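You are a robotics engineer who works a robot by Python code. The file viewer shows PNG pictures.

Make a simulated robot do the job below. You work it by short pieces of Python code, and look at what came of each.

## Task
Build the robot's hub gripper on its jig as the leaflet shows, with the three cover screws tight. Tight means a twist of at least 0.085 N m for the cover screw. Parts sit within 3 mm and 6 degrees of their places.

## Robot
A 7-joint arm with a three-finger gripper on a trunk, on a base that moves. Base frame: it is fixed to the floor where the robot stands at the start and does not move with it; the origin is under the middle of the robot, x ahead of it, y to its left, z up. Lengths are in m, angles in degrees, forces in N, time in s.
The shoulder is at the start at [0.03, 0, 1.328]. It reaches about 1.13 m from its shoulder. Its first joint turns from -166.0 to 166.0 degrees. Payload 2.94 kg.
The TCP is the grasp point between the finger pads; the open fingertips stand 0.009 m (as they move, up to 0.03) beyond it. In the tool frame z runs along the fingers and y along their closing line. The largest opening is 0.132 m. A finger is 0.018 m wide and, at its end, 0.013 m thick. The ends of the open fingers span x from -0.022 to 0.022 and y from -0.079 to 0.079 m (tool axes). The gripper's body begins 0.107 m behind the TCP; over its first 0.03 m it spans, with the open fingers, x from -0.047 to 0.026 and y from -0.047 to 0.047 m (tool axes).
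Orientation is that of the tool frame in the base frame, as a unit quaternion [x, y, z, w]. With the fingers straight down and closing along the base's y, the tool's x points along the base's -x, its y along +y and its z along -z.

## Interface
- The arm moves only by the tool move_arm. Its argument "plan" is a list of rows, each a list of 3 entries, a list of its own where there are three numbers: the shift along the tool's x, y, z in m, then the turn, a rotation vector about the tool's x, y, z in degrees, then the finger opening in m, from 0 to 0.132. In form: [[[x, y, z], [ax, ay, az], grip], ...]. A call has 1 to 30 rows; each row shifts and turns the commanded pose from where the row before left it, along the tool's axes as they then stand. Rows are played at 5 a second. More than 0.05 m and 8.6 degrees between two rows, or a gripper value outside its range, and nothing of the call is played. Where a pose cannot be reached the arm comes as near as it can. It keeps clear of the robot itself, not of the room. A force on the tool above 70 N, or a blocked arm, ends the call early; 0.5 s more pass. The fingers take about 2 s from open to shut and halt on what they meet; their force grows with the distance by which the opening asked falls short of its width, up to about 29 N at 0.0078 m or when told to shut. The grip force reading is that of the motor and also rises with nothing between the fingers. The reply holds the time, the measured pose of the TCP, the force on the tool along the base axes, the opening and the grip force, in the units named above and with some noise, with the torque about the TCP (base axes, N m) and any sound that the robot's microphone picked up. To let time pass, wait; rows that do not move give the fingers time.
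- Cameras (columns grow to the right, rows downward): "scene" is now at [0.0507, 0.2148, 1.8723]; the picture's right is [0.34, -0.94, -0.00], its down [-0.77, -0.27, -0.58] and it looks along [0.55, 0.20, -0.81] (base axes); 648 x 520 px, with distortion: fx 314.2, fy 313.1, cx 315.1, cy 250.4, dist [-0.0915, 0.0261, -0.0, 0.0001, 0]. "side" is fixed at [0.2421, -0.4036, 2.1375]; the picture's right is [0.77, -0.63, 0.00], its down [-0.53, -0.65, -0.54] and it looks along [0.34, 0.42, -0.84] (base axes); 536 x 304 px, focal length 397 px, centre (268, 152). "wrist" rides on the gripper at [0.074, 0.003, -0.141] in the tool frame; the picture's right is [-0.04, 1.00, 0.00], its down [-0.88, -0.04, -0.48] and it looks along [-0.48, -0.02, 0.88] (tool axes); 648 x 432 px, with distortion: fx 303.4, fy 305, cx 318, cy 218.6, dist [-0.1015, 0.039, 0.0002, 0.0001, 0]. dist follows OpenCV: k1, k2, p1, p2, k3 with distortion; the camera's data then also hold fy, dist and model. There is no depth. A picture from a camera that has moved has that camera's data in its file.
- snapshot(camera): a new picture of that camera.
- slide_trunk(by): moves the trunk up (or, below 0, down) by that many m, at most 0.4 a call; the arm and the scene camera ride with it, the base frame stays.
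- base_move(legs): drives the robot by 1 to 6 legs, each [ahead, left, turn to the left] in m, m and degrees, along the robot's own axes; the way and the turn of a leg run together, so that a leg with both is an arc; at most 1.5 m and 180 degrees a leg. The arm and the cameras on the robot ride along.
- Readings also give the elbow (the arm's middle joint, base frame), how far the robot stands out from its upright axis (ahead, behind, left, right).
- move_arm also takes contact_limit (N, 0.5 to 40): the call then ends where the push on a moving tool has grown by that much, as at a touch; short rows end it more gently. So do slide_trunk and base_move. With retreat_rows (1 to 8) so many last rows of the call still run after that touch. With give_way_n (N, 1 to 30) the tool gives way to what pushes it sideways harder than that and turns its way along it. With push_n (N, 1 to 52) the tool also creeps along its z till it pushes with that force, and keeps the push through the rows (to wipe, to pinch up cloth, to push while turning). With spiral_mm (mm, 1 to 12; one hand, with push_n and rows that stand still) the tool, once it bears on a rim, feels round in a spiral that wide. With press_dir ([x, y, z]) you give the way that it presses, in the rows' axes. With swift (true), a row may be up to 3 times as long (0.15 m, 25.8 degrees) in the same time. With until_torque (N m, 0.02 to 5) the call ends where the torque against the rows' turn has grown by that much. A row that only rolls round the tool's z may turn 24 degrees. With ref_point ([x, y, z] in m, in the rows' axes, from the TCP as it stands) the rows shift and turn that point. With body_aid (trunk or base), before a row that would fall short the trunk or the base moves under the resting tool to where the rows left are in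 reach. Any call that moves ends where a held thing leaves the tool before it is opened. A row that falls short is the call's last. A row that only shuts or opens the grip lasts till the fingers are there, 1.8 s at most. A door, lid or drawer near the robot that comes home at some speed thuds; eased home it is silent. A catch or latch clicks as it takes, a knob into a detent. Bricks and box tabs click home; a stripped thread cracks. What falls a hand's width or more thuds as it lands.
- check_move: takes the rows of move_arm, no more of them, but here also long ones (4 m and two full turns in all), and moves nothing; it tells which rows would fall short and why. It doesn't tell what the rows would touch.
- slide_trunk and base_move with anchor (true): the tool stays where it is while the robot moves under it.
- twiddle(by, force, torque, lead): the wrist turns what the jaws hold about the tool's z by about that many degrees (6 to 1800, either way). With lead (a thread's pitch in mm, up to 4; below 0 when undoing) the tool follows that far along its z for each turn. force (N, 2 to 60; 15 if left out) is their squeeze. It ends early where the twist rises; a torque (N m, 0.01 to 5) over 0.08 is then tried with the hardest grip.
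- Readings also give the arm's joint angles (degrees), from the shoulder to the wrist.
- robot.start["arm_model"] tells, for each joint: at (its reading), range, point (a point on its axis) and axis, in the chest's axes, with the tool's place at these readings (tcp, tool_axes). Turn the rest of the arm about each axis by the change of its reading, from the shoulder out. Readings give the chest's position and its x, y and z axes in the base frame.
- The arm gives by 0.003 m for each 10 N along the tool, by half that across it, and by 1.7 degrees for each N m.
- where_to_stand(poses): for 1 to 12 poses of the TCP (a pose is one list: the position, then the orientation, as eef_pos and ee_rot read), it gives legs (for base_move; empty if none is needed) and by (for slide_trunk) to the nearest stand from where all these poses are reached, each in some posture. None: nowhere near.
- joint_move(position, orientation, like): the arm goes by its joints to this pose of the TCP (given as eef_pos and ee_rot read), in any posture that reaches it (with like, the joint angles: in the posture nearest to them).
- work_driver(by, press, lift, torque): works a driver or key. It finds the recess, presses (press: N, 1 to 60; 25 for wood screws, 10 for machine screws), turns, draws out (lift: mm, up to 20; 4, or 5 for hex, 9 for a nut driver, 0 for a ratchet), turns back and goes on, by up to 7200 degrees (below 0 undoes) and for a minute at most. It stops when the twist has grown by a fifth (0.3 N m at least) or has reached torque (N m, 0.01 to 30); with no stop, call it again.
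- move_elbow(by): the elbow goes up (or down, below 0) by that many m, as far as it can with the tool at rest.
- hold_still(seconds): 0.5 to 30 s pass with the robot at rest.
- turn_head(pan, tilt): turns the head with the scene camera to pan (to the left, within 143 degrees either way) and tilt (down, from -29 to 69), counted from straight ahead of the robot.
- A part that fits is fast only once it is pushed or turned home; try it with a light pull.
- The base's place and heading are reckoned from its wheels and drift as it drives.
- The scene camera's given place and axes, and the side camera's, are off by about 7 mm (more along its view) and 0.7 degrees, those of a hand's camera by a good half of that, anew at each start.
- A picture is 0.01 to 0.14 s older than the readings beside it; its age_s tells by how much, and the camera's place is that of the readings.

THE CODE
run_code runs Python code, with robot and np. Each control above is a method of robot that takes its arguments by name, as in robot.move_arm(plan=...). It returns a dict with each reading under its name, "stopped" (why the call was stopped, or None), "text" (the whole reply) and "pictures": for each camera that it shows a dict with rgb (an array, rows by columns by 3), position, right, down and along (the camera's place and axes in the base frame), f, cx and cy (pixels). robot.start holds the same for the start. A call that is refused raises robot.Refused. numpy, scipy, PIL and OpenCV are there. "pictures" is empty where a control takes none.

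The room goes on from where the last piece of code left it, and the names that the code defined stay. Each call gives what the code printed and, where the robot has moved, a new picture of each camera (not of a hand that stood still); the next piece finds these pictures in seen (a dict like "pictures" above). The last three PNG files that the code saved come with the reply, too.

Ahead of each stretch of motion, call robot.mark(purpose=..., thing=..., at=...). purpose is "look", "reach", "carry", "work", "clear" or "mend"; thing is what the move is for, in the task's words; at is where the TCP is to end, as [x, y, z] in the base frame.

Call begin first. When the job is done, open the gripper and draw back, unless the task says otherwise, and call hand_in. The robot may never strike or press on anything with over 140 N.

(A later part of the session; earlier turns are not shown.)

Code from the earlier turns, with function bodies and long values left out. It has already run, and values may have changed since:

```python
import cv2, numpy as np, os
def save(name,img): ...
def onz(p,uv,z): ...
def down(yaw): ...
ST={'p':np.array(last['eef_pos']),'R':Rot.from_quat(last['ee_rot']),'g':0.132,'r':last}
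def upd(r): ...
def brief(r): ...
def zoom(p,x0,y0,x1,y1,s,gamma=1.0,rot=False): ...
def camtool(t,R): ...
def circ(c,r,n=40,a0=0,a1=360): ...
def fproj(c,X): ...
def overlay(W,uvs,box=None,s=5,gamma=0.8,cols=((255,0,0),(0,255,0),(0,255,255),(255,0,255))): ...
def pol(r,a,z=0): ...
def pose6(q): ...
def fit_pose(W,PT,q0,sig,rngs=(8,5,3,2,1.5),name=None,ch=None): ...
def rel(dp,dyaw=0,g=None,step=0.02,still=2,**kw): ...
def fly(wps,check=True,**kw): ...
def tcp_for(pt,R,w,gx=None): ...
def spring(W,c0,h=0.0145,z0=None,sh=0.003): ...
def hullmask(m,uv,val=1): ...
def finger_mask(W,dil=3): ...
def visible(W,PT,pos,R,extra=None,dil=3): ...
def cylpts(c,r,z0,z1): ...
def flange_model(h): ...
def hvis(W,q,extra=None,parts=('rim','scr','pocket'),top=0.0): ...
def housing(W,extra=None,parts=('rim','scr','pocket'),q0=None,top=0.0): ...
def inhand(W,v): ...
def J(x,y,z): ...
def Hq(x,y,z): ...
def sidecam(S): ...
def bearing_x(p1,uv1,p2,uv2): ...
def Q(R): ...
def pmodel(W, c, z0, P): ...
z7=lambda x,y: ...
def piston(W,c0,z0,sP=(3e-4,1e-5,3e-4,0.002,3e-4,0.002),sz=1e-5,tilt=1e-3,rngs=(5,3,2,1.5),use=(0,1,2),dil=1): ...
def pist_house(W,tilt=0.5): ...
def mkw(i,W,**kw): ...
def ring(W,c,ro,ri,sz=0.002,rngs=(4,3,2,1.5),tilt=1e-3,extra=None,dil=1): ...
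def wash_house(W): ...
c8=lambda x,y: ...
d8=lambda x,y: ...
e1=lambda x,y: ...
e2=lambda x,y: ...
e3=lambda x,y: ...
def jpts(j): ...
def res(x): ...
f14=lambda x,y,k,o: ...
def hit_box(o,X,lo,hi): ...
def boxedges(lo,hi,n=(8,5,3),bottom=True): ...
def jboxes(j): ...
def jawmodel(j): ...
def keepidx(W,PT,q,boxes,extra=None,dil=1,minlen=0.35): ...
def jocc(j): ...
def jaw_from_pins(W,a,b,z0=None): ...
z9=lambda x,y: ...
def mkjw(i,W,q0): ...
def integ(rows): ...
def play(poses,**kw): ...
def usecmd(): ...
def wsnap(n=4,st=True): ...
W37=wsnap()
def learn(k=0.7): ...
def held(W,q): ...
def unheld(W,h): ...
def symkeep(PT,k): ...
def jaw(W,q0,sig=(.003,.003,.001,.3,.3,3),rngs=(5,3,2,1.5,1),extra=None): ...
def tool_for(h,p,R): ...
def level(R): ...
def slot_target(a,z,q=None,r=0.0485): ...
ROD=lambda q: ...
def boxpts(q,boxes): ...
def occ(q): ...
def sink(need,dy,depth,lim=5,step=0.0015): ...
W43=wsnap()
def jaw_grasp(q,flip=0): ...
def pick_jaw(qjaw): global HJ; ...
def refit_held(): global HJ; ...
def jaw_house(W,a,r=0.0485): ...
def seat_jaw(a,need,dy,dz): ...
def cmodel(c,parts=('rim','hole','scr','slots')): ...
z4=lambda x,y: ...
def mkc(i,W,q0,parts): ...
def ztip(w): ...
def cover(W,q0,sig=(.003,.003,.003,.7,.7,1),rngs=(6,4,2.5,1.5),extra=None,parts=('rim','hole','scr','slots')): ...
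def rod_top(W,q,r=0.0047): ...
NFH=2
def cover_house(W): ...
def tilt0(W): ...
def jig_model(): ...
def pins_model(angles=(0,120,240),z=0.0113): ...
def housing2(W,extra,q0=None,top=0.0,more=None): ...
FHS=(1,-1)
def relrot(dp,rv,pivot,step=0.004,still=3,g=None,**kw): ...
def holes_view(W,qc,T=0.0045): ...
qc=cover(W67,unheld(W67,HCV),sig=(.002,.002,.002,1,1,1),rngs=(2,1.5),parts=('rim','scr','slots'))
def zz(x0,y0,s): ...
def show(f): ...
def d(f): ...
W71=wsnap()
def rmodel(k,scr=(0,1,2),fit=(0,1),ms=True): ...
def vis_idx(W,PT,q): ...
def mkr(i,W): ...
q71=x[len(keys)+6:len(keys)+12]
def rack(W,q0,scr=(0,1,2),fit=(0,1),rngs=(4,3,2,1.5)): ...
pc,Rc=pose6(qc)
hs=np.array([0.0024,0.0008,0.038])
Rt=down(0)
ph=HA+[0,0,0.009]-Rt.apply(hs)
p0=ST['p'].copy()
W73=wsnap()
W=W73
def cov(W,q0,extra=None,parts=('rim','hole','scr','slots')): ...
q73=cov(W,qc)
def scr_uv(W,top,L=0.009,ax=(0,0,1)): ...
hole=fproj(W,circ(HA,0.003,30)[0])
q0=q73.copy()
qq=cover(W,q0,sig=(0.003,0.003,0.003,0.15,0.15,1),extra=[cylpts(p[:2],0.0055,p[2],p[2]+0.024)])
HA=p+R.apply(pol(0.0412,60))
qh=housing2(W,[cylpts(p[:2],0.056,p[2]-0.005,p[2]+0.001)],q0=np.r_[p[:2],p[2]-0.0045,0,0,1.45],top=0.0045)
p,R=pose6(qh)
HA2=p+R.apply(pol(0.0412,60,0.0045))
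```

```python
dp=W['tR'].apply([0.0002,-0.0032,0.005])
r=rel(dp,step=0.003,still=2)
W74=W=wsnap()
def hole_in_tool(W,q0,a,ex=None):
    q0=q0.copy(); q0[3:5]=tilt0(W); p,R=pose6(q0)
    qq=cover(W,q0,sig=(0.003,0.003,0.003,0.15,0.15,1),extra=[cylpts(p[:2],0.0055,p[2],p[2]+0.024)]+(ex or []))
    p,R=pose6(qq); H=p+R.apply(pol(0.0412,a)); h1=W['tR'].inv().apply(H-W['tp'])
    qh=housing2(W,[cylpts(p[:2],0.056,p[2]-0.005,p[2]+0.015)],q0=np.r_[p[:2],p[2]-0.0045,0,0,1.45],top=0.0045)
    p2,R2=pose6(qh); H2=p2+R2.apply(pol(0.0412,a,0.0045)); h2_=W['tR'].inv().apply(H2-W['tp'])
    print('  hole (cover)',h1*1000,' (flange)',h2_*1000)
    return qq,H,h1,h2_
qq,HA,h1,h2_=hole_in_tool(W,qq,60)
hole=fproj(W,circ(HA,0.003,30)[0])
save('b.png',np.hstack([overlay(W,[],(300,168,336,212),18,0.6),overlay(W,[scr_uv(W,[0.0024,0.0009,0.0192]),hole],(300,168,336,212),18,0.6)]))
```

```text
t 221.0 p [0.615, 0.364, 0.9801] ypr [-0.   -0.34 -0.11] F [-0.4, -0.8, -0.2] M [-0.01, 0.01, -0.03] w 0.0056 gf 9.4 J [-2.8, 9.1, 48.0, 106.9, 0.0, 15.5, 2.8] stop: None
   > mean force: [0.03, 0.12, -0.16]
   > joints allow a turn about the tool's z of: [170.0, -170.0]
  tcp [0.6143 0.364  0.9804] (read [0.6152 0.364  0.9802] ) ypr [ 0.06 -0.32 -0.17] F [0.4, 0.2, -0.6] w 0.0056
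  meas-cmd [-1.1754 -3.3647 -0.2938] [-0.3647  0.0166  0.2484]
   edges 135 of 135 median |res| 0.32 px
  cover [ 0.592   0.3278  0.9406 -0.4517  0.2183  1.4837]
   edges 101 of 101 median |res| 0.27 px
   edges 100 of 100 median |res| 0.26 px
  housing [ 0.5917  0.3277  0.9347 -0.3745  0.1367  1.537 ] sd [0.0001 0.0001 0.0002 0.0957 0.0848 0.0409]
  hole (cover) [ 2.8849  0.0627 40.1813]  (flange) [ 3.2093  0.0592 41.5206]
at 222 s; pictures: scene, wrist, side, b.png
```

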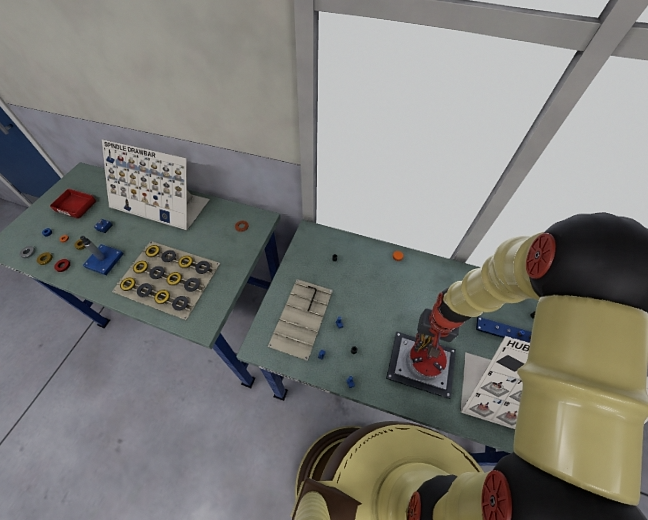

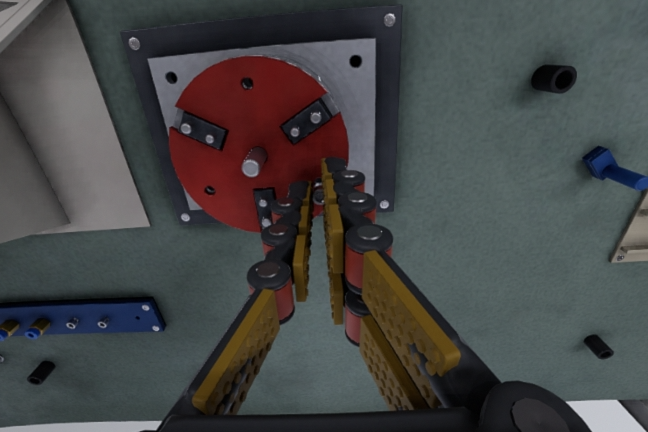

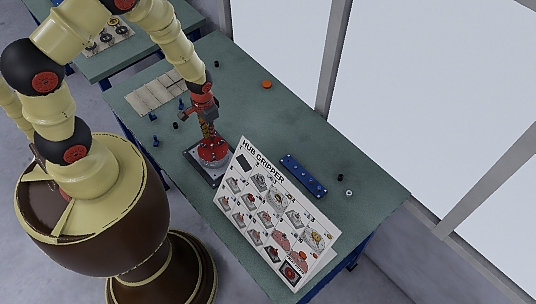

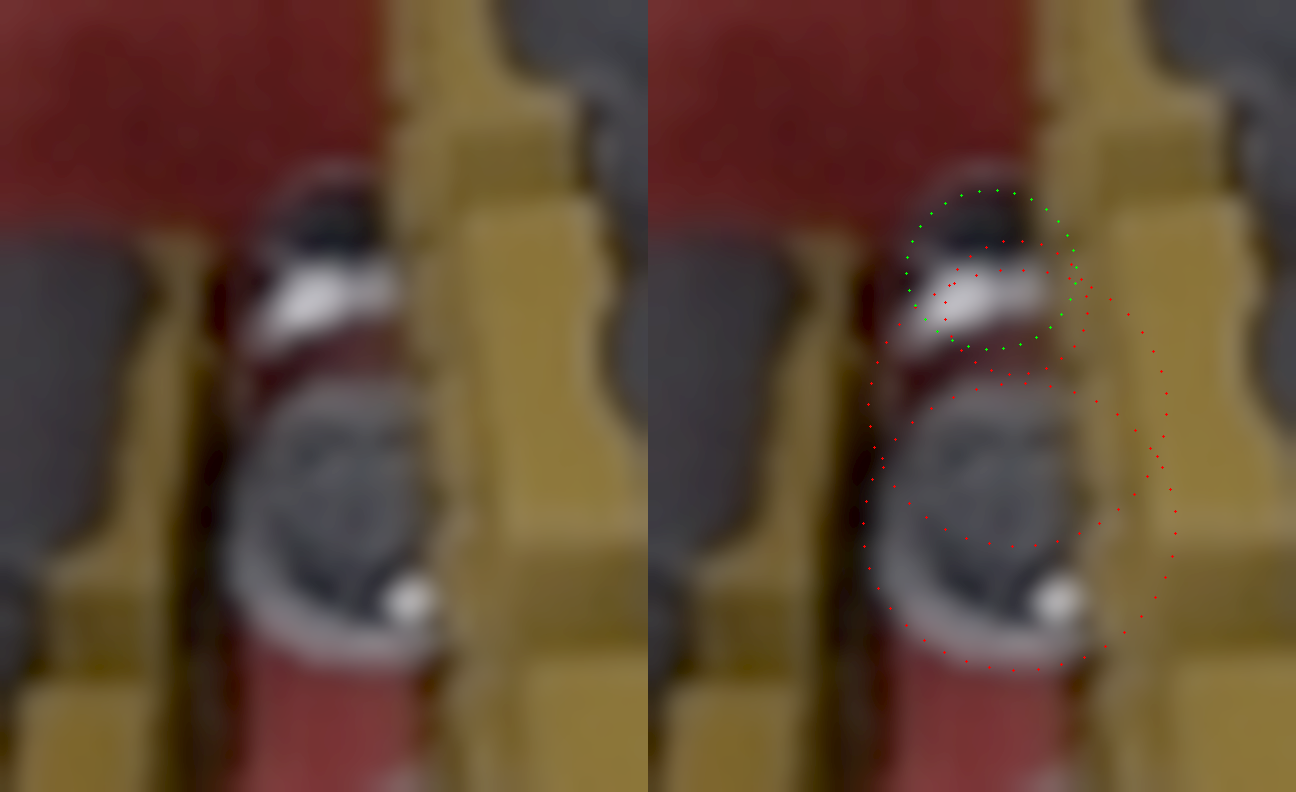

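```python
need=W['tR'].apply([0.0005,-0.0007,0]); need[2]=0
z0=ST['p'][2]
r=sink(need,0,-0.011,lim=3,step=0.0012)
W75=W=wsnap()
qq,HA,h1,h2_=hole_in_tool(W,qq,60)
hole=fproj(W,circ(HA,0.003,30)[0])
save('b.png',np.hstack([overlay(W,[],(300,168,336,212),18,0.6),overlay(W,[scr_uv(W,[0.0024,0.0009,0.0192]),hole],(300,168,336,212),18,0.6)]))
```

```text
t 224.2 p [0.6149, 0.3632, 0.9908] ypr [-0.   -0.34 -0.11] F [-0.8, -0.2, -0.1] M [0.01, 0.0, -0.02] w 0.0056 gf 8.9 J [-2.6, 7.8, 47.4, 107.8, 0.0, 16.4, 2.6] stop: None
   > joints allow a turn about the tool's z of: [170.0, -170.0]
  tcp [0.6141 0.3638 0.9893] (read [0.6149 0.3633 0.9908] ) ypr [ 0.06 -0.33 -0.03] F [0.5, 0.3, 0.0] w 0.0056
  meas-cmd [-0.8433 -2.8428 -2.382 ] [-0.2215  0.0054  0.2514]
   edges 137 of 137 median |res| 0.28 px
  cover [ 0.5932  0.3289  0.9394 -0.4013  0.2368  1.5832]
   edges 110 of 110 median |res| 0.24 px
   edges 110 of 110 median |res| 0.24 px
  housing [ 0.5929  0.329   0.9333 -0.3518  0.1543  1.5243] sd [0.0001 0.0001 0.0002 0.0956 0.0859 0.0394]
  hole (cover) [ 1.5857  1.4028 50.2622]  (flange) [ 1.8209  1.5303 51.7914]
at 225 s; pictures: scene, wrist, side, b.png
```

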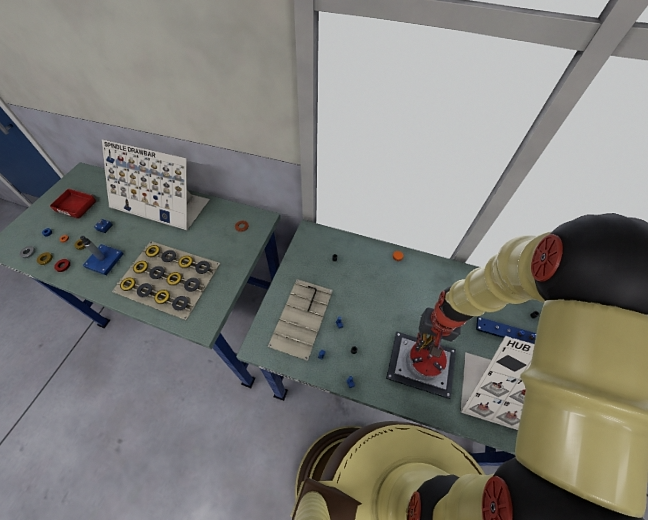

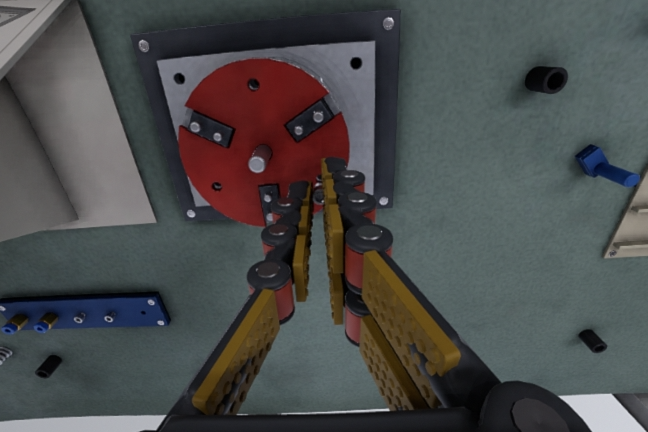

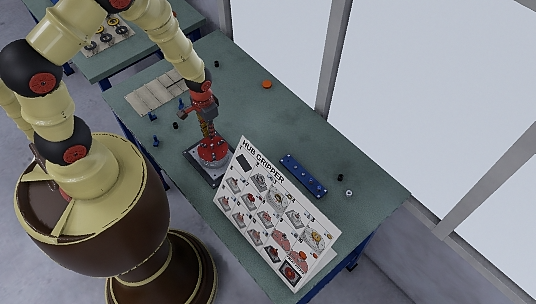

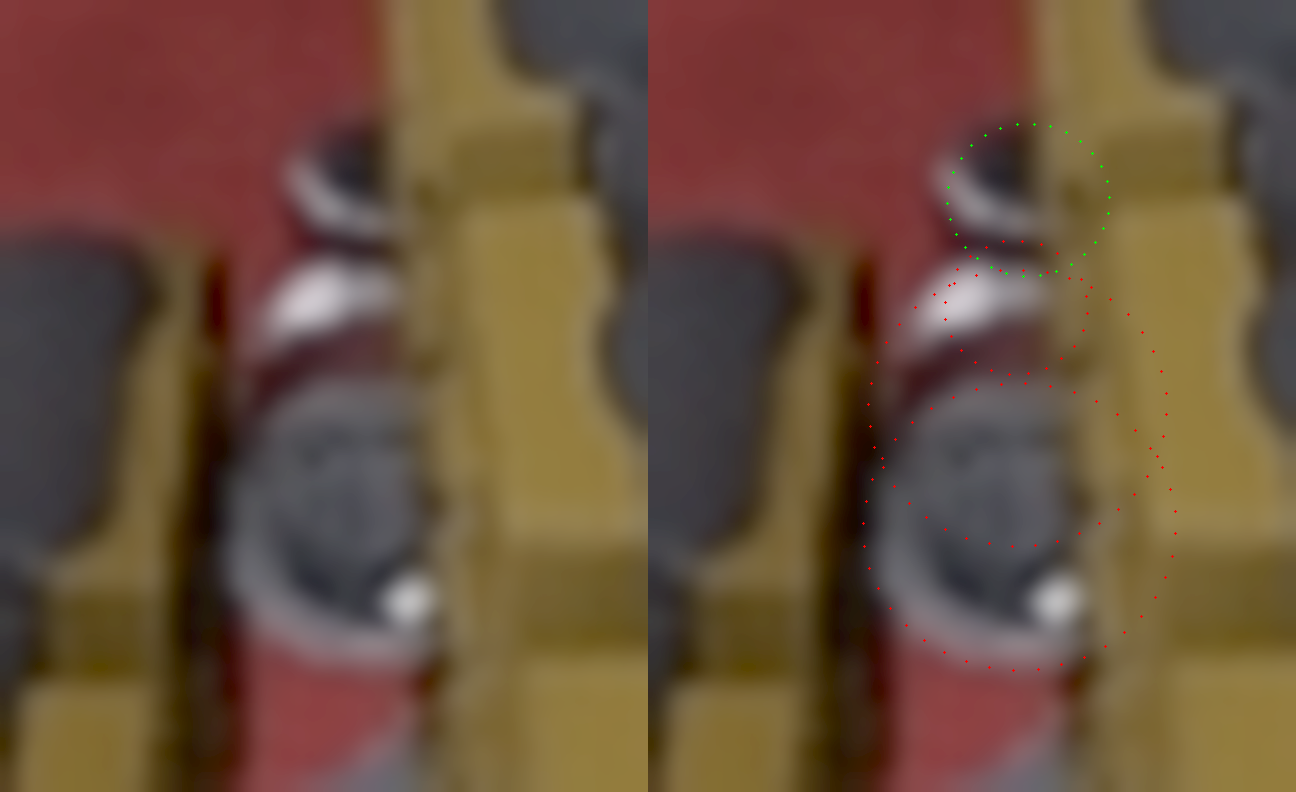

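```python
r=rel([0,0,-0.0105],step=0.004,still=2)
W76=W=wsnap()
qq,HA,h1,h2_=hole_in_tool(W,qq,60)
```

```text
t 225.8 p [0.6147, 0.3633, 0.9789] ypr [-0.   -0.34 -0.11] F [-0.1, -0.7, 0.3] M [0.01, -0.02, 0.02] w 0.0056 gf 9.8 J [-2.7, 9.2, 48.0, 107.0, 0.0, 15.3, 2.6] stop: None
   > mean force: [0.0, -0.08, -0.09]
   > joints allow a turn about the tool's z of: [170.0, -170.0]
  tcp [0.6157 0.3633 0.9781] (read [0.6147 0.3634 0.979 ] ) ypr [ 0.12 -0.33 -0.13] F [0.5, 0.3, 0.0] w 0.0056
  meas-cmd [ 0.7623 -3.3675 -3.1748] [-0.3242  0.0038  0.3019]
   edges 132 of 132 median |res| 0.31 px
  cover [ 0.5942  0.3283  0.9392 -0.416   0.2198  1.6635]
   edges 102 of 102 median |res| 0.24 px
   edges 103 of 103 median |res| 0.25 px
  housing [ 0.5939  0.3282  0.9331 -0.366   0.1374  1.6126] sd [0.0001 0.0001 0.0002 0.0953 0.0852 0.0409]
  hole (cover) [ 2.1891  1.3117 39.2206]  (flange) [ 2.4938  1.3125 40.7282]
at 226 s; pictures: scene, wrist, side
```

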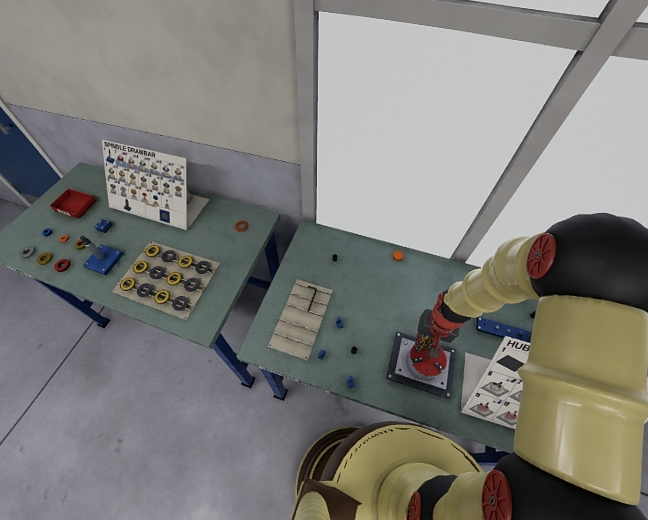

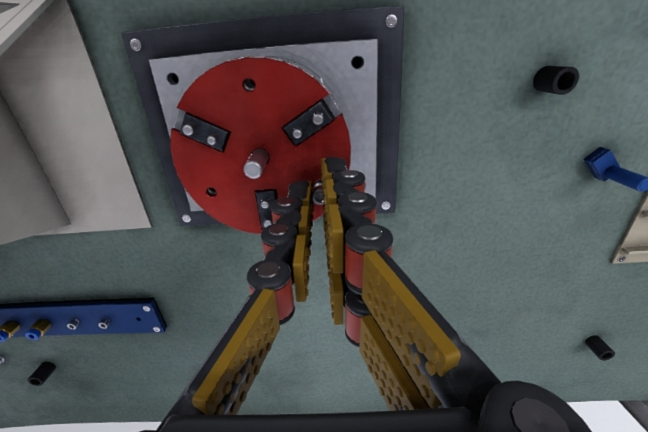

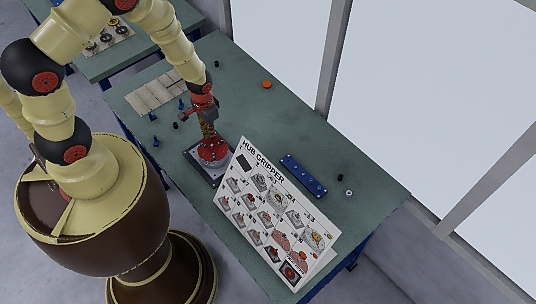

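```python
need=W['tR'].apply([0.0,0.0003,0]); need[2]=0
r=sink(need,0,0.010,lim=3,step=0.0012)
print(r['text'])
W77=W=wsnap()
qq,HA,h1,h2_=hole_in_tool(W,qq,60)
hole=fproj(W,circ(HA,0.003,30)[0])
save('b.png',np.hstack([overlay(W,[],(300,168,336,212),18,0.6),overlay(W,[scr_uv(W,[0.0024,0.0009,0.0192]),hole],(300,168,336,212),18,0.6)]))
```

```text
t 229.2 p [0.6156, 0.3646, 0.9701] ypr [ 0.11 -0.34  0.  ] F [0.7, -1.6, 0.7] M [-0.05, -0.03, 0.0] w 0.0056 gf 9.6 J [-2.9, 10.1, 48.6, 106.4, -0.4, 14.2, 3.2] stop: stopped in row 10: the force on the tool changed by as much as was asked; the commanded pose now lies on the row's line, as far along as the tool got
   > joints allow a turn about the tool's z of: [170.0, -170.0]
   > stopped in row 10: the force on the tool changed by as much as was asked; the commanded pose now lies on the row's line, as far along as the tool got
time_s: 229.2
eef_pos: [0.6156, 0.3646, 0.9701]
ee_rot: [-0.001, 1.0, 0.0, 0.003]
force: [0.7, -1.6, 0.7]
moment: [-0.05, -0.03, 0.0]
width: 0.0056
gripper_force: 9.6
joint angles: [-2.9, 10.1, 48.6, 106.4, -0.4, 14.2, 3.2]
elbow: [0.4596, 0.3563, 1.6307]
joints allow a turn about the tool's z of: [170.0, -170.0]
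trunk travel left (down, up): [-0.392, 0.148]
robot x, y, heading: [0.1784, 0.34, -0.1]
stands out: [0.483, 0.291, 0.3, 0.27]
chest position: [0.1844, 0.3451, 1.3274]
chest axes: [[1.0, 0.0004, -0.0041], [-0.0004, 1.0, -0.0008], [0.0041, 0.0008, 1.0]]
head pan, tilt: [19.7, 54.1]
stopped in row 10: the force on the tool changed by as much as was asked; the commanded pose now lies on the row's line, as far along as the tool got
  tcp [0.615  0.3645 0.9693] (read [0.6155 0.3646 0.9701] ) ypr [-0.05 -0.44 -0.17] F [2.3, -2.0, 0.6] w 0.0056
  meas-cmd [ 0.0033 -2.5348 -0.8094] [-0.3638 -0.0988  0.1385]
   edges 131 of 131 median |res| 0.34 px
  cover [ 0.5935  0.3289  0.9398 -0.4624  0.2291  1.5157]
   edges 95 of 95 median |res| 0.26 px
   edges 91 of 91 median |res| 0.26 px
  housing [ 0.5932  0.3291  0.9339 -0.3942  0.1532  1.4652] sd [0.0001 0.0001 0.0002 0.0961 0.0976 0.0429]
  hole (cover) [ 2.0283  0.7064 29.869 ]  (flange) [ 2.2767  0.8807 31.1994]
at 230 s; pictures: scene, wrist, side, b.png
```

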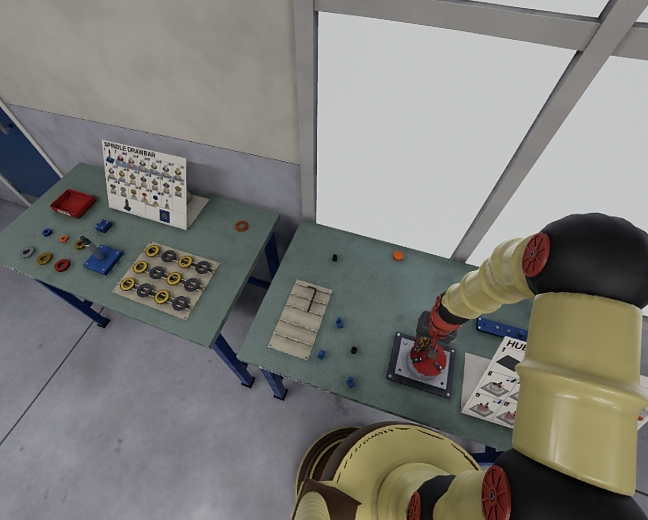

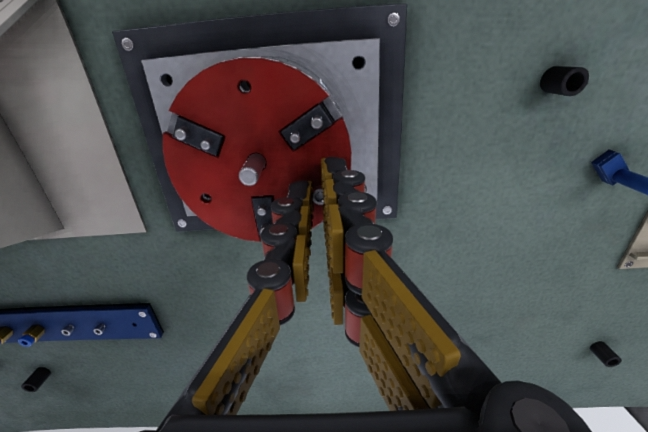

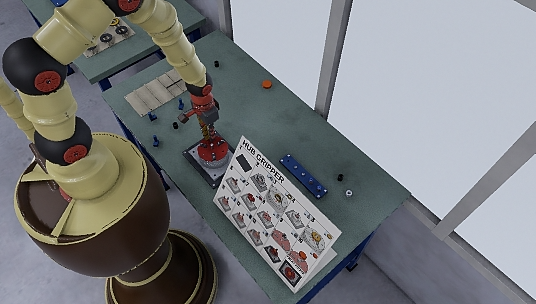

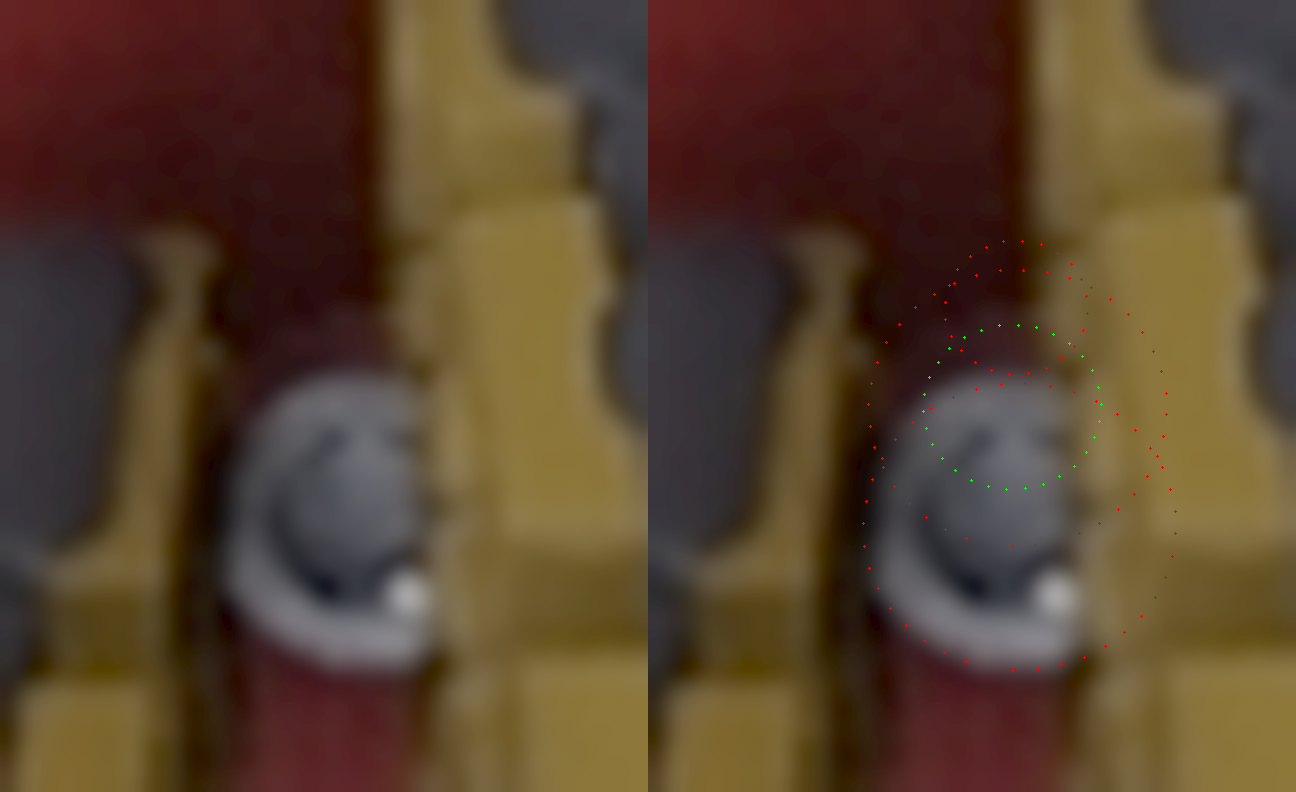

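```python
robot.mark(purpose='work',thing='cover screw',at=[round(float(v),4) for v in ST['p']])
REF=[0.0,0.0016,0.0]
def turn(deg,g,step=20,**kw):
    n=int(np.ceil(abs(deg)/step)); rows=[[[0,0,0],[0,0,deg/n],g] for _ in range(n)]
    r=robot.move_arm(plan=rows,ref_point=REF,**kw); upd(r); ST['g']=g; brief(r); return r
r=turn(120,0.001,step=15,push_n=3,until_torque=0.1)
print(r['text'])
W78=W=wsnap()
qq,HA,h1,h2_=hole_in_tool(W,qq,60)
save('b.png',zoom(W,280,150,360,240,10,0.6))
```

```text
t 231.7 p [0.6129, 0.3662, 0.969] ypr [-120.1    -0.21   -0.14] F [0.4, -2.1, 1.5] M [-0.03, -0.03, -0.04] w 0.0056 gf 8.9 J [-3.3, 10.3, 48.5, 106.5, -0.9, 14.3, 124.3] stop: None
   > joints allow a turn about the tool's z of: [50.0, -290.0]
time_s: 231.7
eef_pos: [0.6129, 0.3662, 0.969]
ee_rot: [0.866, 0.499, 0.001, 0.002]
force: [0.4, -2.1, 1.5]
moment: [-0.03, -0.03, -0.04]
width: 0.0056
gripper_force: 8.9
joint angles: [-3.3, 10.3, 48.5, 106.5, -0.9, 14.3, 124.3]
elbow: [0.4612, 0.3554, 1.6299]
joints allow a turn about the tool's z of: [50.0, -290.0]
trunk travel left (down, up): [-0.392, 0.148]
robot x, y, heading: [0.1784, 0.34, -0.1]
stands out: [0.494, 0.291, 0.3, 0.27]
chest position: [0.1842, 0.3453, 1.3274]
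chest axes: [[1.0, 0.0004, -0.004], [-0.0004, 1.0, -0.0009], [0.004, 0.0009, 1.0]]
head pan, tilt: [19.7, 54.1]
  tcp [0.6135 0.366  0.9703] (read [0.6129 0.3661 0.9689] ) ypr [-119.85   -0.36   -0.18] F [0.9, -2.3, 1.0] w 0.0056
  meas-cmd [-1.4661 -1.0046  0.1619] [   0.5032    0.0017 -119.6635]
   edges 27 of 27 median |res| 0.29 px
  cover [0.5968 0.3318 0.9395 0.3386 0.1951 1.4776]
   edges 101 of 101 median |res| 0.26 px
   edges 101 of 101 median |res| 0.27 px
  housing [0.5962 0.3314 0.9348 0.2973 0.1677 1.452 ] sd [0.0001 0.0001 0.0002 0.084  0.0912 0.0485]
  hole (cover) [ 3.1559  1.4069 30.5891]  (flange) [ 2.5344  1.0799 30.8675]
at 232 s; pictures: scene, wrist, side, b.png
```

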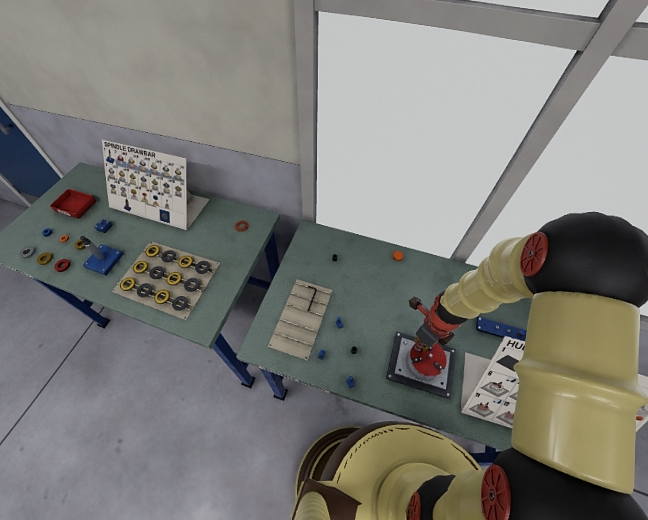

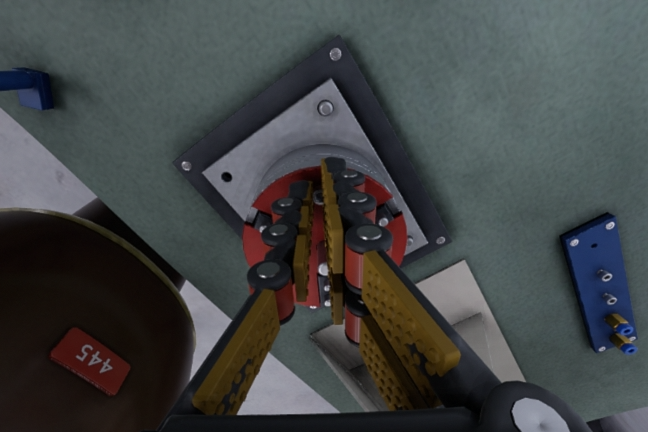

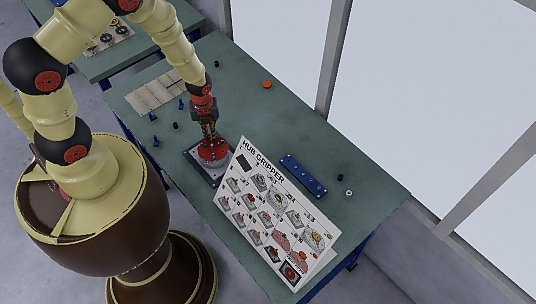

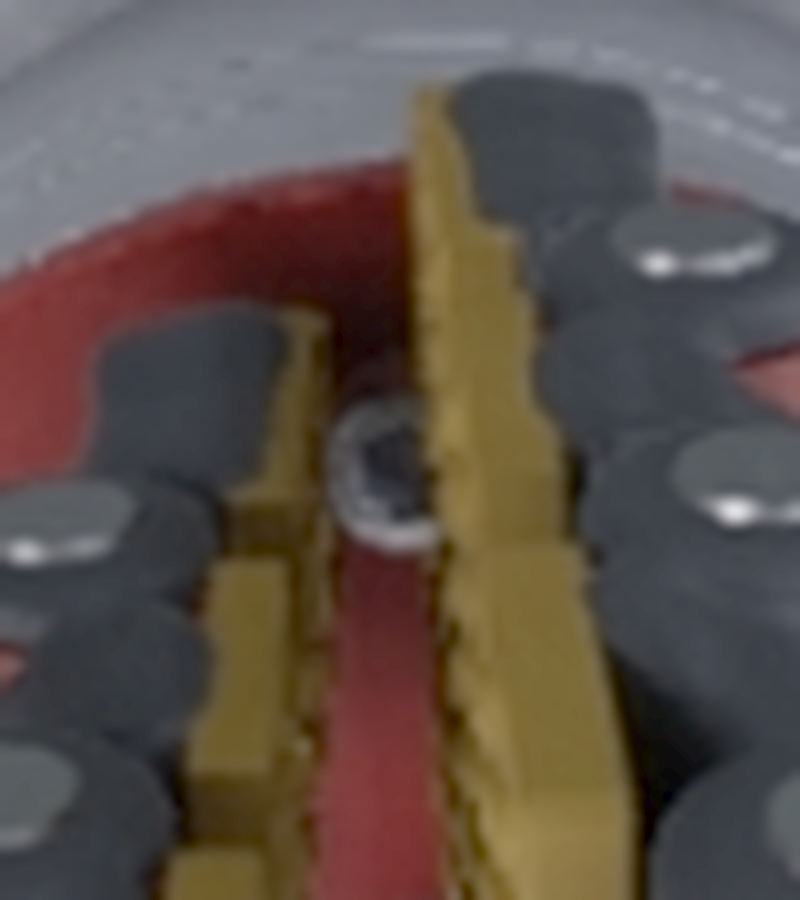

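```python
Z3=[0,0,0]
def yawnow():
    v=ST['R'].apply([0,1,0]); return float(np.degrees(np.arctan2(v[1],v[0]))-90+180)%360-180
def back(deg,g=0.0015,go_=0.018,shift=None):
    n=int(np.ceil(deg/23.5))
    rows=[[Z3,Z3,go_]]+[[list(shift) if (shift is not None and i==0) else Z3,[0,0,-deg/n],go_] for i in range(n)]+[[Z3,Z3,go_],[Z3,Z3,g]]
    r=robot.move_arm(plan=rows,ref_point=REF); upd(r); ST['g']=g; return r
def fwd(deg,g=0.0015,step=20,tq=0.07,lead=0.0008):
    n=int(np.ceil(deg/step)); rows=[[[0,0,lead*deg/n/360],[0,0,deg/n],g] for _ in range(n)]
    r=robot.move_arm(plan=rows,ref_point=REF,until_torque=tq); upd(r); return r
def line(tag,r): print(tag,'t',r['time_s'],'p',r['eef_pos'],'yaw %.1f'%yawnow(),'F',r['force'],'M',r['moment'],'w',r['width'],'gf',r['gripper_force'],r['stopped'],r.get('sound') or '')
for i in range(2):
    r=back(180); line('back',r)
    r=fwd(180); line('fwd ',r)
    if r['stopped']: break
print(r['text'])
W79=W=wsnap()
qq2,HA,h1,h2_=hole_in_tool(W,qq,60)
save('b.png',zoom(W,280,150,360,240,10,0.6))
```

```text
back t 235.8 p [0.616, 0.3657, 0.9684] yaw 60.0 F [0.1, -3.3, 1.1] M [-0.06, 0.0, 0.01] w 0.0052 gf 28.1 None 
fwd  t 238.1 p [0.6125, 0.367, 0.9686] yaw -120.3 F [-0.5, -1.9, 1.8] M [-0.06, -0.02, 0.0] w 0.0049 gf 27.8 None 
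back t 242.0 p [0.6164, 0.365, 0.9684] yaw 59.8 F [0.1, -0.6, 0.7] M [-0.02, -0.01, -0.02] w 0.0051 gf 28.3 None 
fwd  t 244.4 p [0.6124, 0.3666, 0.9684] yaw -120.2 F [1.7, -0.5, 0.2] M [-0.01, -0.06, 0.01] w 0.0048 gf 27.6 None 
time_s: 244.4
eef_pos: [0.6124, 0.3666, 0.9684]
ee_rot: [0.867, 0.499, 0.003, 0.003]
force: [1.7, -0.5, 0.2]
moment: [-0.01, -0.06, 0.01]
width: 0.0048
gripper_force: 27.6
joint angles: [-3.3, 10.4, 48.4, 106.8, -0.9, 13.6, 124.5]
elbow: [0.4618, 0.3569, 1.6257]
joints allow a turn about the tool's z of: [50.0, -290.0]
trunk travel left (down, up): [-0.392, 0.148]
robot x, y, heading: [0.1784, 0.34, -0.1]
stands out: [0.493, 0.291, 0.301, 0.27]
chest position: [0.186, 0.345, 1.3294]
chest axes: [[1.0, 0.0003, -0.0044], [-0.0004, 1.0, -0.0012], [0.0044, 0.0012, 1.0]]
head pan, tilt: [19.7, 54.1]
  tcp [0.6118 0.365  0.9681] (read [0.6124 0.3666 0.9684] ) ypr [-120.16   -0.6    -0.14] F [2.8, -0.9, -0.5] w 0.0048
  meas-cmd [-3.1204 -1.9971 -2.0449] [   0.78     -0.1036 -119.9722]
   edges 34 of 36 median |res| 0.22 px
  cover [0.5954 0.3307 0.9382 0.3643 0.2462 1.4607]
   edges 101 of 101 median |res| 0.25 px
   edges 101 of 101 median |res| 0.24 px
  housing [0.5947 0.3304 0.9338 0.3307 0.1987 1.5707] sd [0.0001 0.0001 0.0002 0.0836 0.0907 0.0479]
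  hole (cover) [ 3.1887  1.5504 29.7338]  (flange) [ 2.5181  1.0306 29.6706]
at 245 s; pictures: scene, wrist, side, b.png
```

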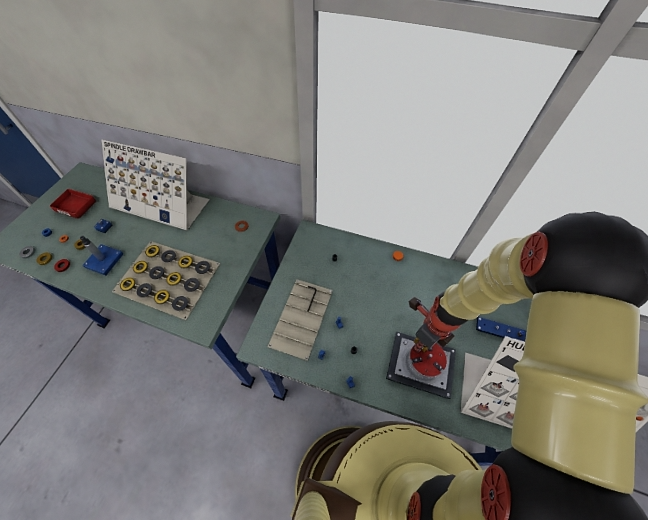

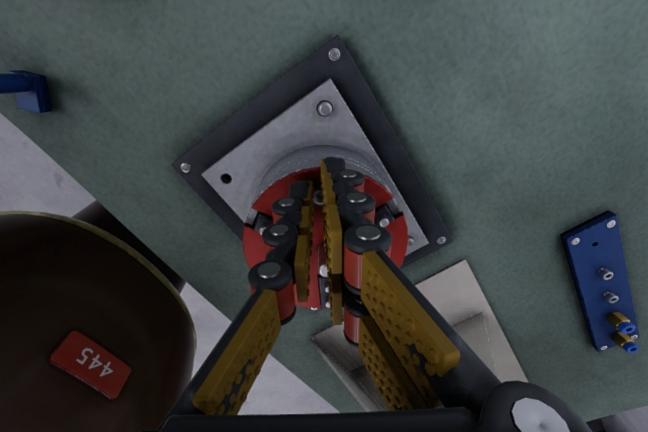

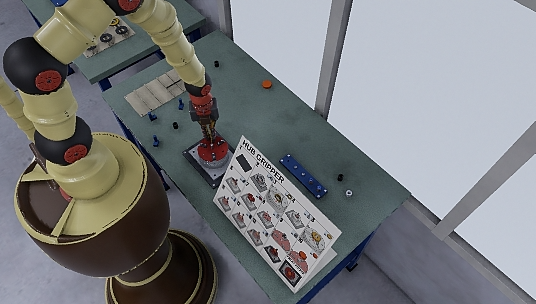

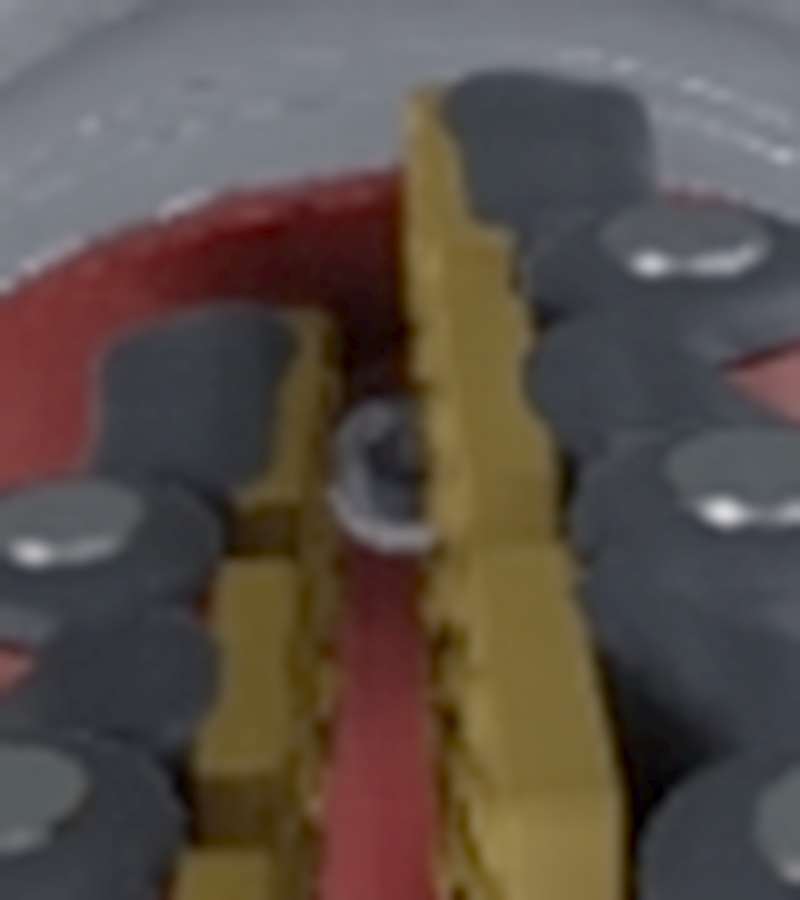

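```python
for i in range(3):
    r=back(180,g=0.003); line('back',r)
    r=fwd(180,g=0.003,tq=0.055); line('fwd ',r)
    if r['stopped']: break
print(r['text'])
W80=W=wsnap()
qq2,HA,h1,h2_=hole_in_tool(W,qq,60)
save('b.png',zoom(W,280,150,360,240,10,0.6))
```

```text
back t 248.8 p [0.6158, 0.3651, 0.9689] yaw 59.9 F [-0.2, -2.1, 2.5] M [-0.09, -0.01, -0.01] w 0.0049 gf 21.6 None 
fwd  t 251.0 p [0.6135, 0.3664, 0.9671] yaw -120.4 F [0.7, -4.2, 1.4] M [-0.09, -0.03, 0.01] w 0.0049 gf 20.7 None 
back t 255.3 p [0.616, 0.3654, 0.9685] yaw 59.7 F [0.0, 0.6, 0.7] M [0.05, -0.05, -0.02] w 0.0055 gf 13.0 None 
fwd  t 257.6 p [0.612, 0.3657, 0.9669] yaw -120.4 F [1.2, -1.3, -0.1] M [-0.03, 0.02, 0.02] w 0.0049 gf 27.8 None 
back t 261.4 p [0.6171, 0.365, 0.9682] yaw 60.0 F [0.5, -2.4, -0.3] M [-0.03, -0.02, 0.02] w 0.0055 gf 23.4 None 
fwd  t 263.7 p [0.6136, 0.3675, 0.9669] yaw -120.5 F [1.0, -1.9, 0.8] M [-0.03, -0.01, 0.0] w 0.0055 gf 23.6 None 
time_s: 263.7
eef_pos: [0.6136, 0.3675, 0.9669]
ee_rot: [0.868, 0.496, 0.003, 0.005]
force: [1.0, -1.9, 0.8]
moment: [-0.03, -0.01, 0.0]
width: 0.0055
gripper_force: 23.6
joint angles: [-3.3, 11.3, 47.3, 107.5, -1.0, 13.2, 124.9]
elbow: [0.4678, 0.357, 1.6291]
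joints allow a turn about the tool's z of: [50.0, -290.0]
trunk travel left (down, up): [-0.392, 0.148]
robot x, y, heading: [0.1784, 0.34, -0.1]
stands out: [0.493, 0.291, 0.301, 0.27]
chest position: [0.1865, 0.3461, 1.3261]
chest axes: [[1.0, 0.0004, -0.0043], [-0.0004, 1.0, -0.001], [0.0043, 0.001, 1.0]]
head pan, tilt: [19.7, 54.1]
  tcp [0.6129 0.3652 0.9666] (read [0.6136 0.3675 0.9669] ) ypr [-120.41   -0.58   -0.24] F [0.5, -3.0, 0.5] w 0.0055
  meas-cmd [-2.0343 -1.8686 -3.5264] [   0.7056   -0.1988 -120.2221]
   edges 40 of 40 median |res| 0.27 px
  cover [0.5962 0.3308 0.9369 0.3292 0.2444 1.3527]
   edges 101 of 101 median |res| 0.26 px
   edges 101 of 101 median |res| 0.25 px
  housing [0.5956 0.3305 0.9329 0.3073 0.1899 1.3473] sd [0.0001 0.0001 0.0002 0.0828 0.0905 0.0481]
  hole (cover) [ 3.0552  1.3965 29.54  ]  (flange) [ 2.4213  1.0241 29.0207]
at 264 s; pictures: scene, wrist, side, b.png
```

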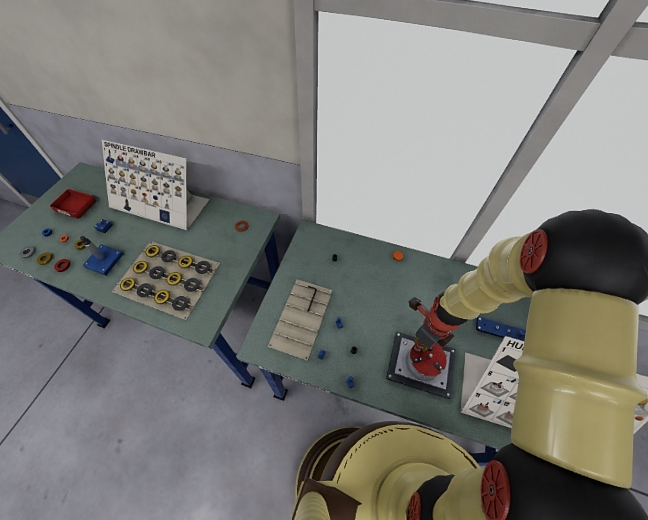

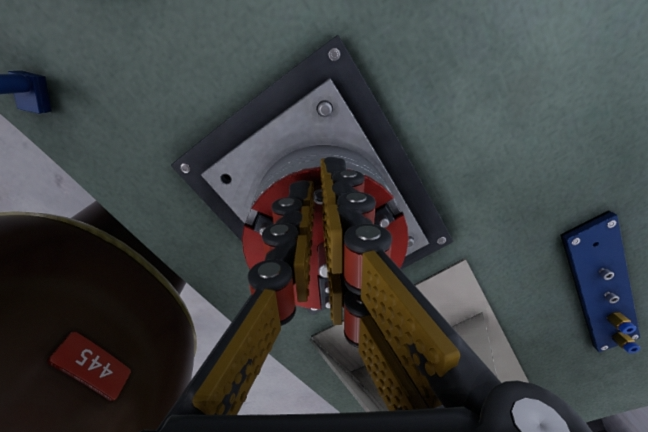

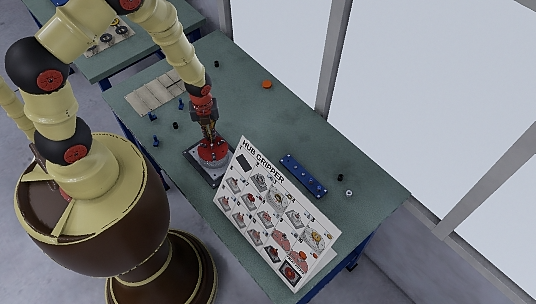

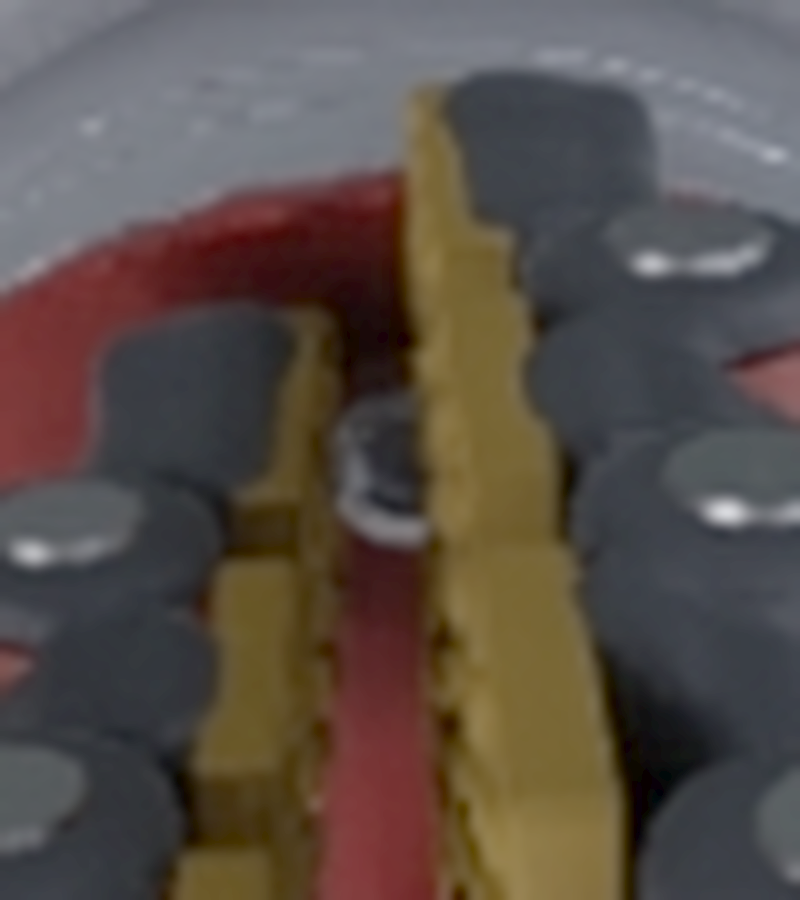

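```python
ims=[]
for W_,qr,s in ((W71,q71,2),(W77,None,2),(W37,None,1),(W43,None,1)):
    c0=np.array([0.7996,0.0637,0.884]) if s==2 else np.array([0.7998,0.0998,0.8835])
    uv=fproj(W_,c0[None])[0]
    c=onz(W_,uv,c0[2]); 
    try:
        PT=circ((0,0,0),0.005,40); q=fit_pose(W_,PT,np.r_[c,0,0,0],(0.003,0.003,1e-5,.001,.001,.001),(4,3,2,1.5)); c=q[:3]
    except Exception as e: print(e)
    uv=fproj(W_,c[None])[0].astype(int)
    box=(uv[0]-18,uv[1]-22,uv[0]+18,uv[1]+14)
    ims.append(np.vstack([overlay(W_,[],box,11,0.55),overlay(W_,[fproj(W_,circ(c-[0,0,h],0.005,30)[0]) for h in (0,0.006,0.008)]+[fproj(W_,circ(c-[0,0,0.0096],0.0025,20)[0])],box,11,0.55)]))
save('a.png',np.hstack(ims))
```

```text
edges 40 of 40 median |res| 0.09 px
   edges 40 of 40 median |res| 0.13 px
   edges 40 of 40 median |res| 0.09 px
   edges 40 of 40 median |res| 0.14 px
at 264 s; pictures: a.png
```

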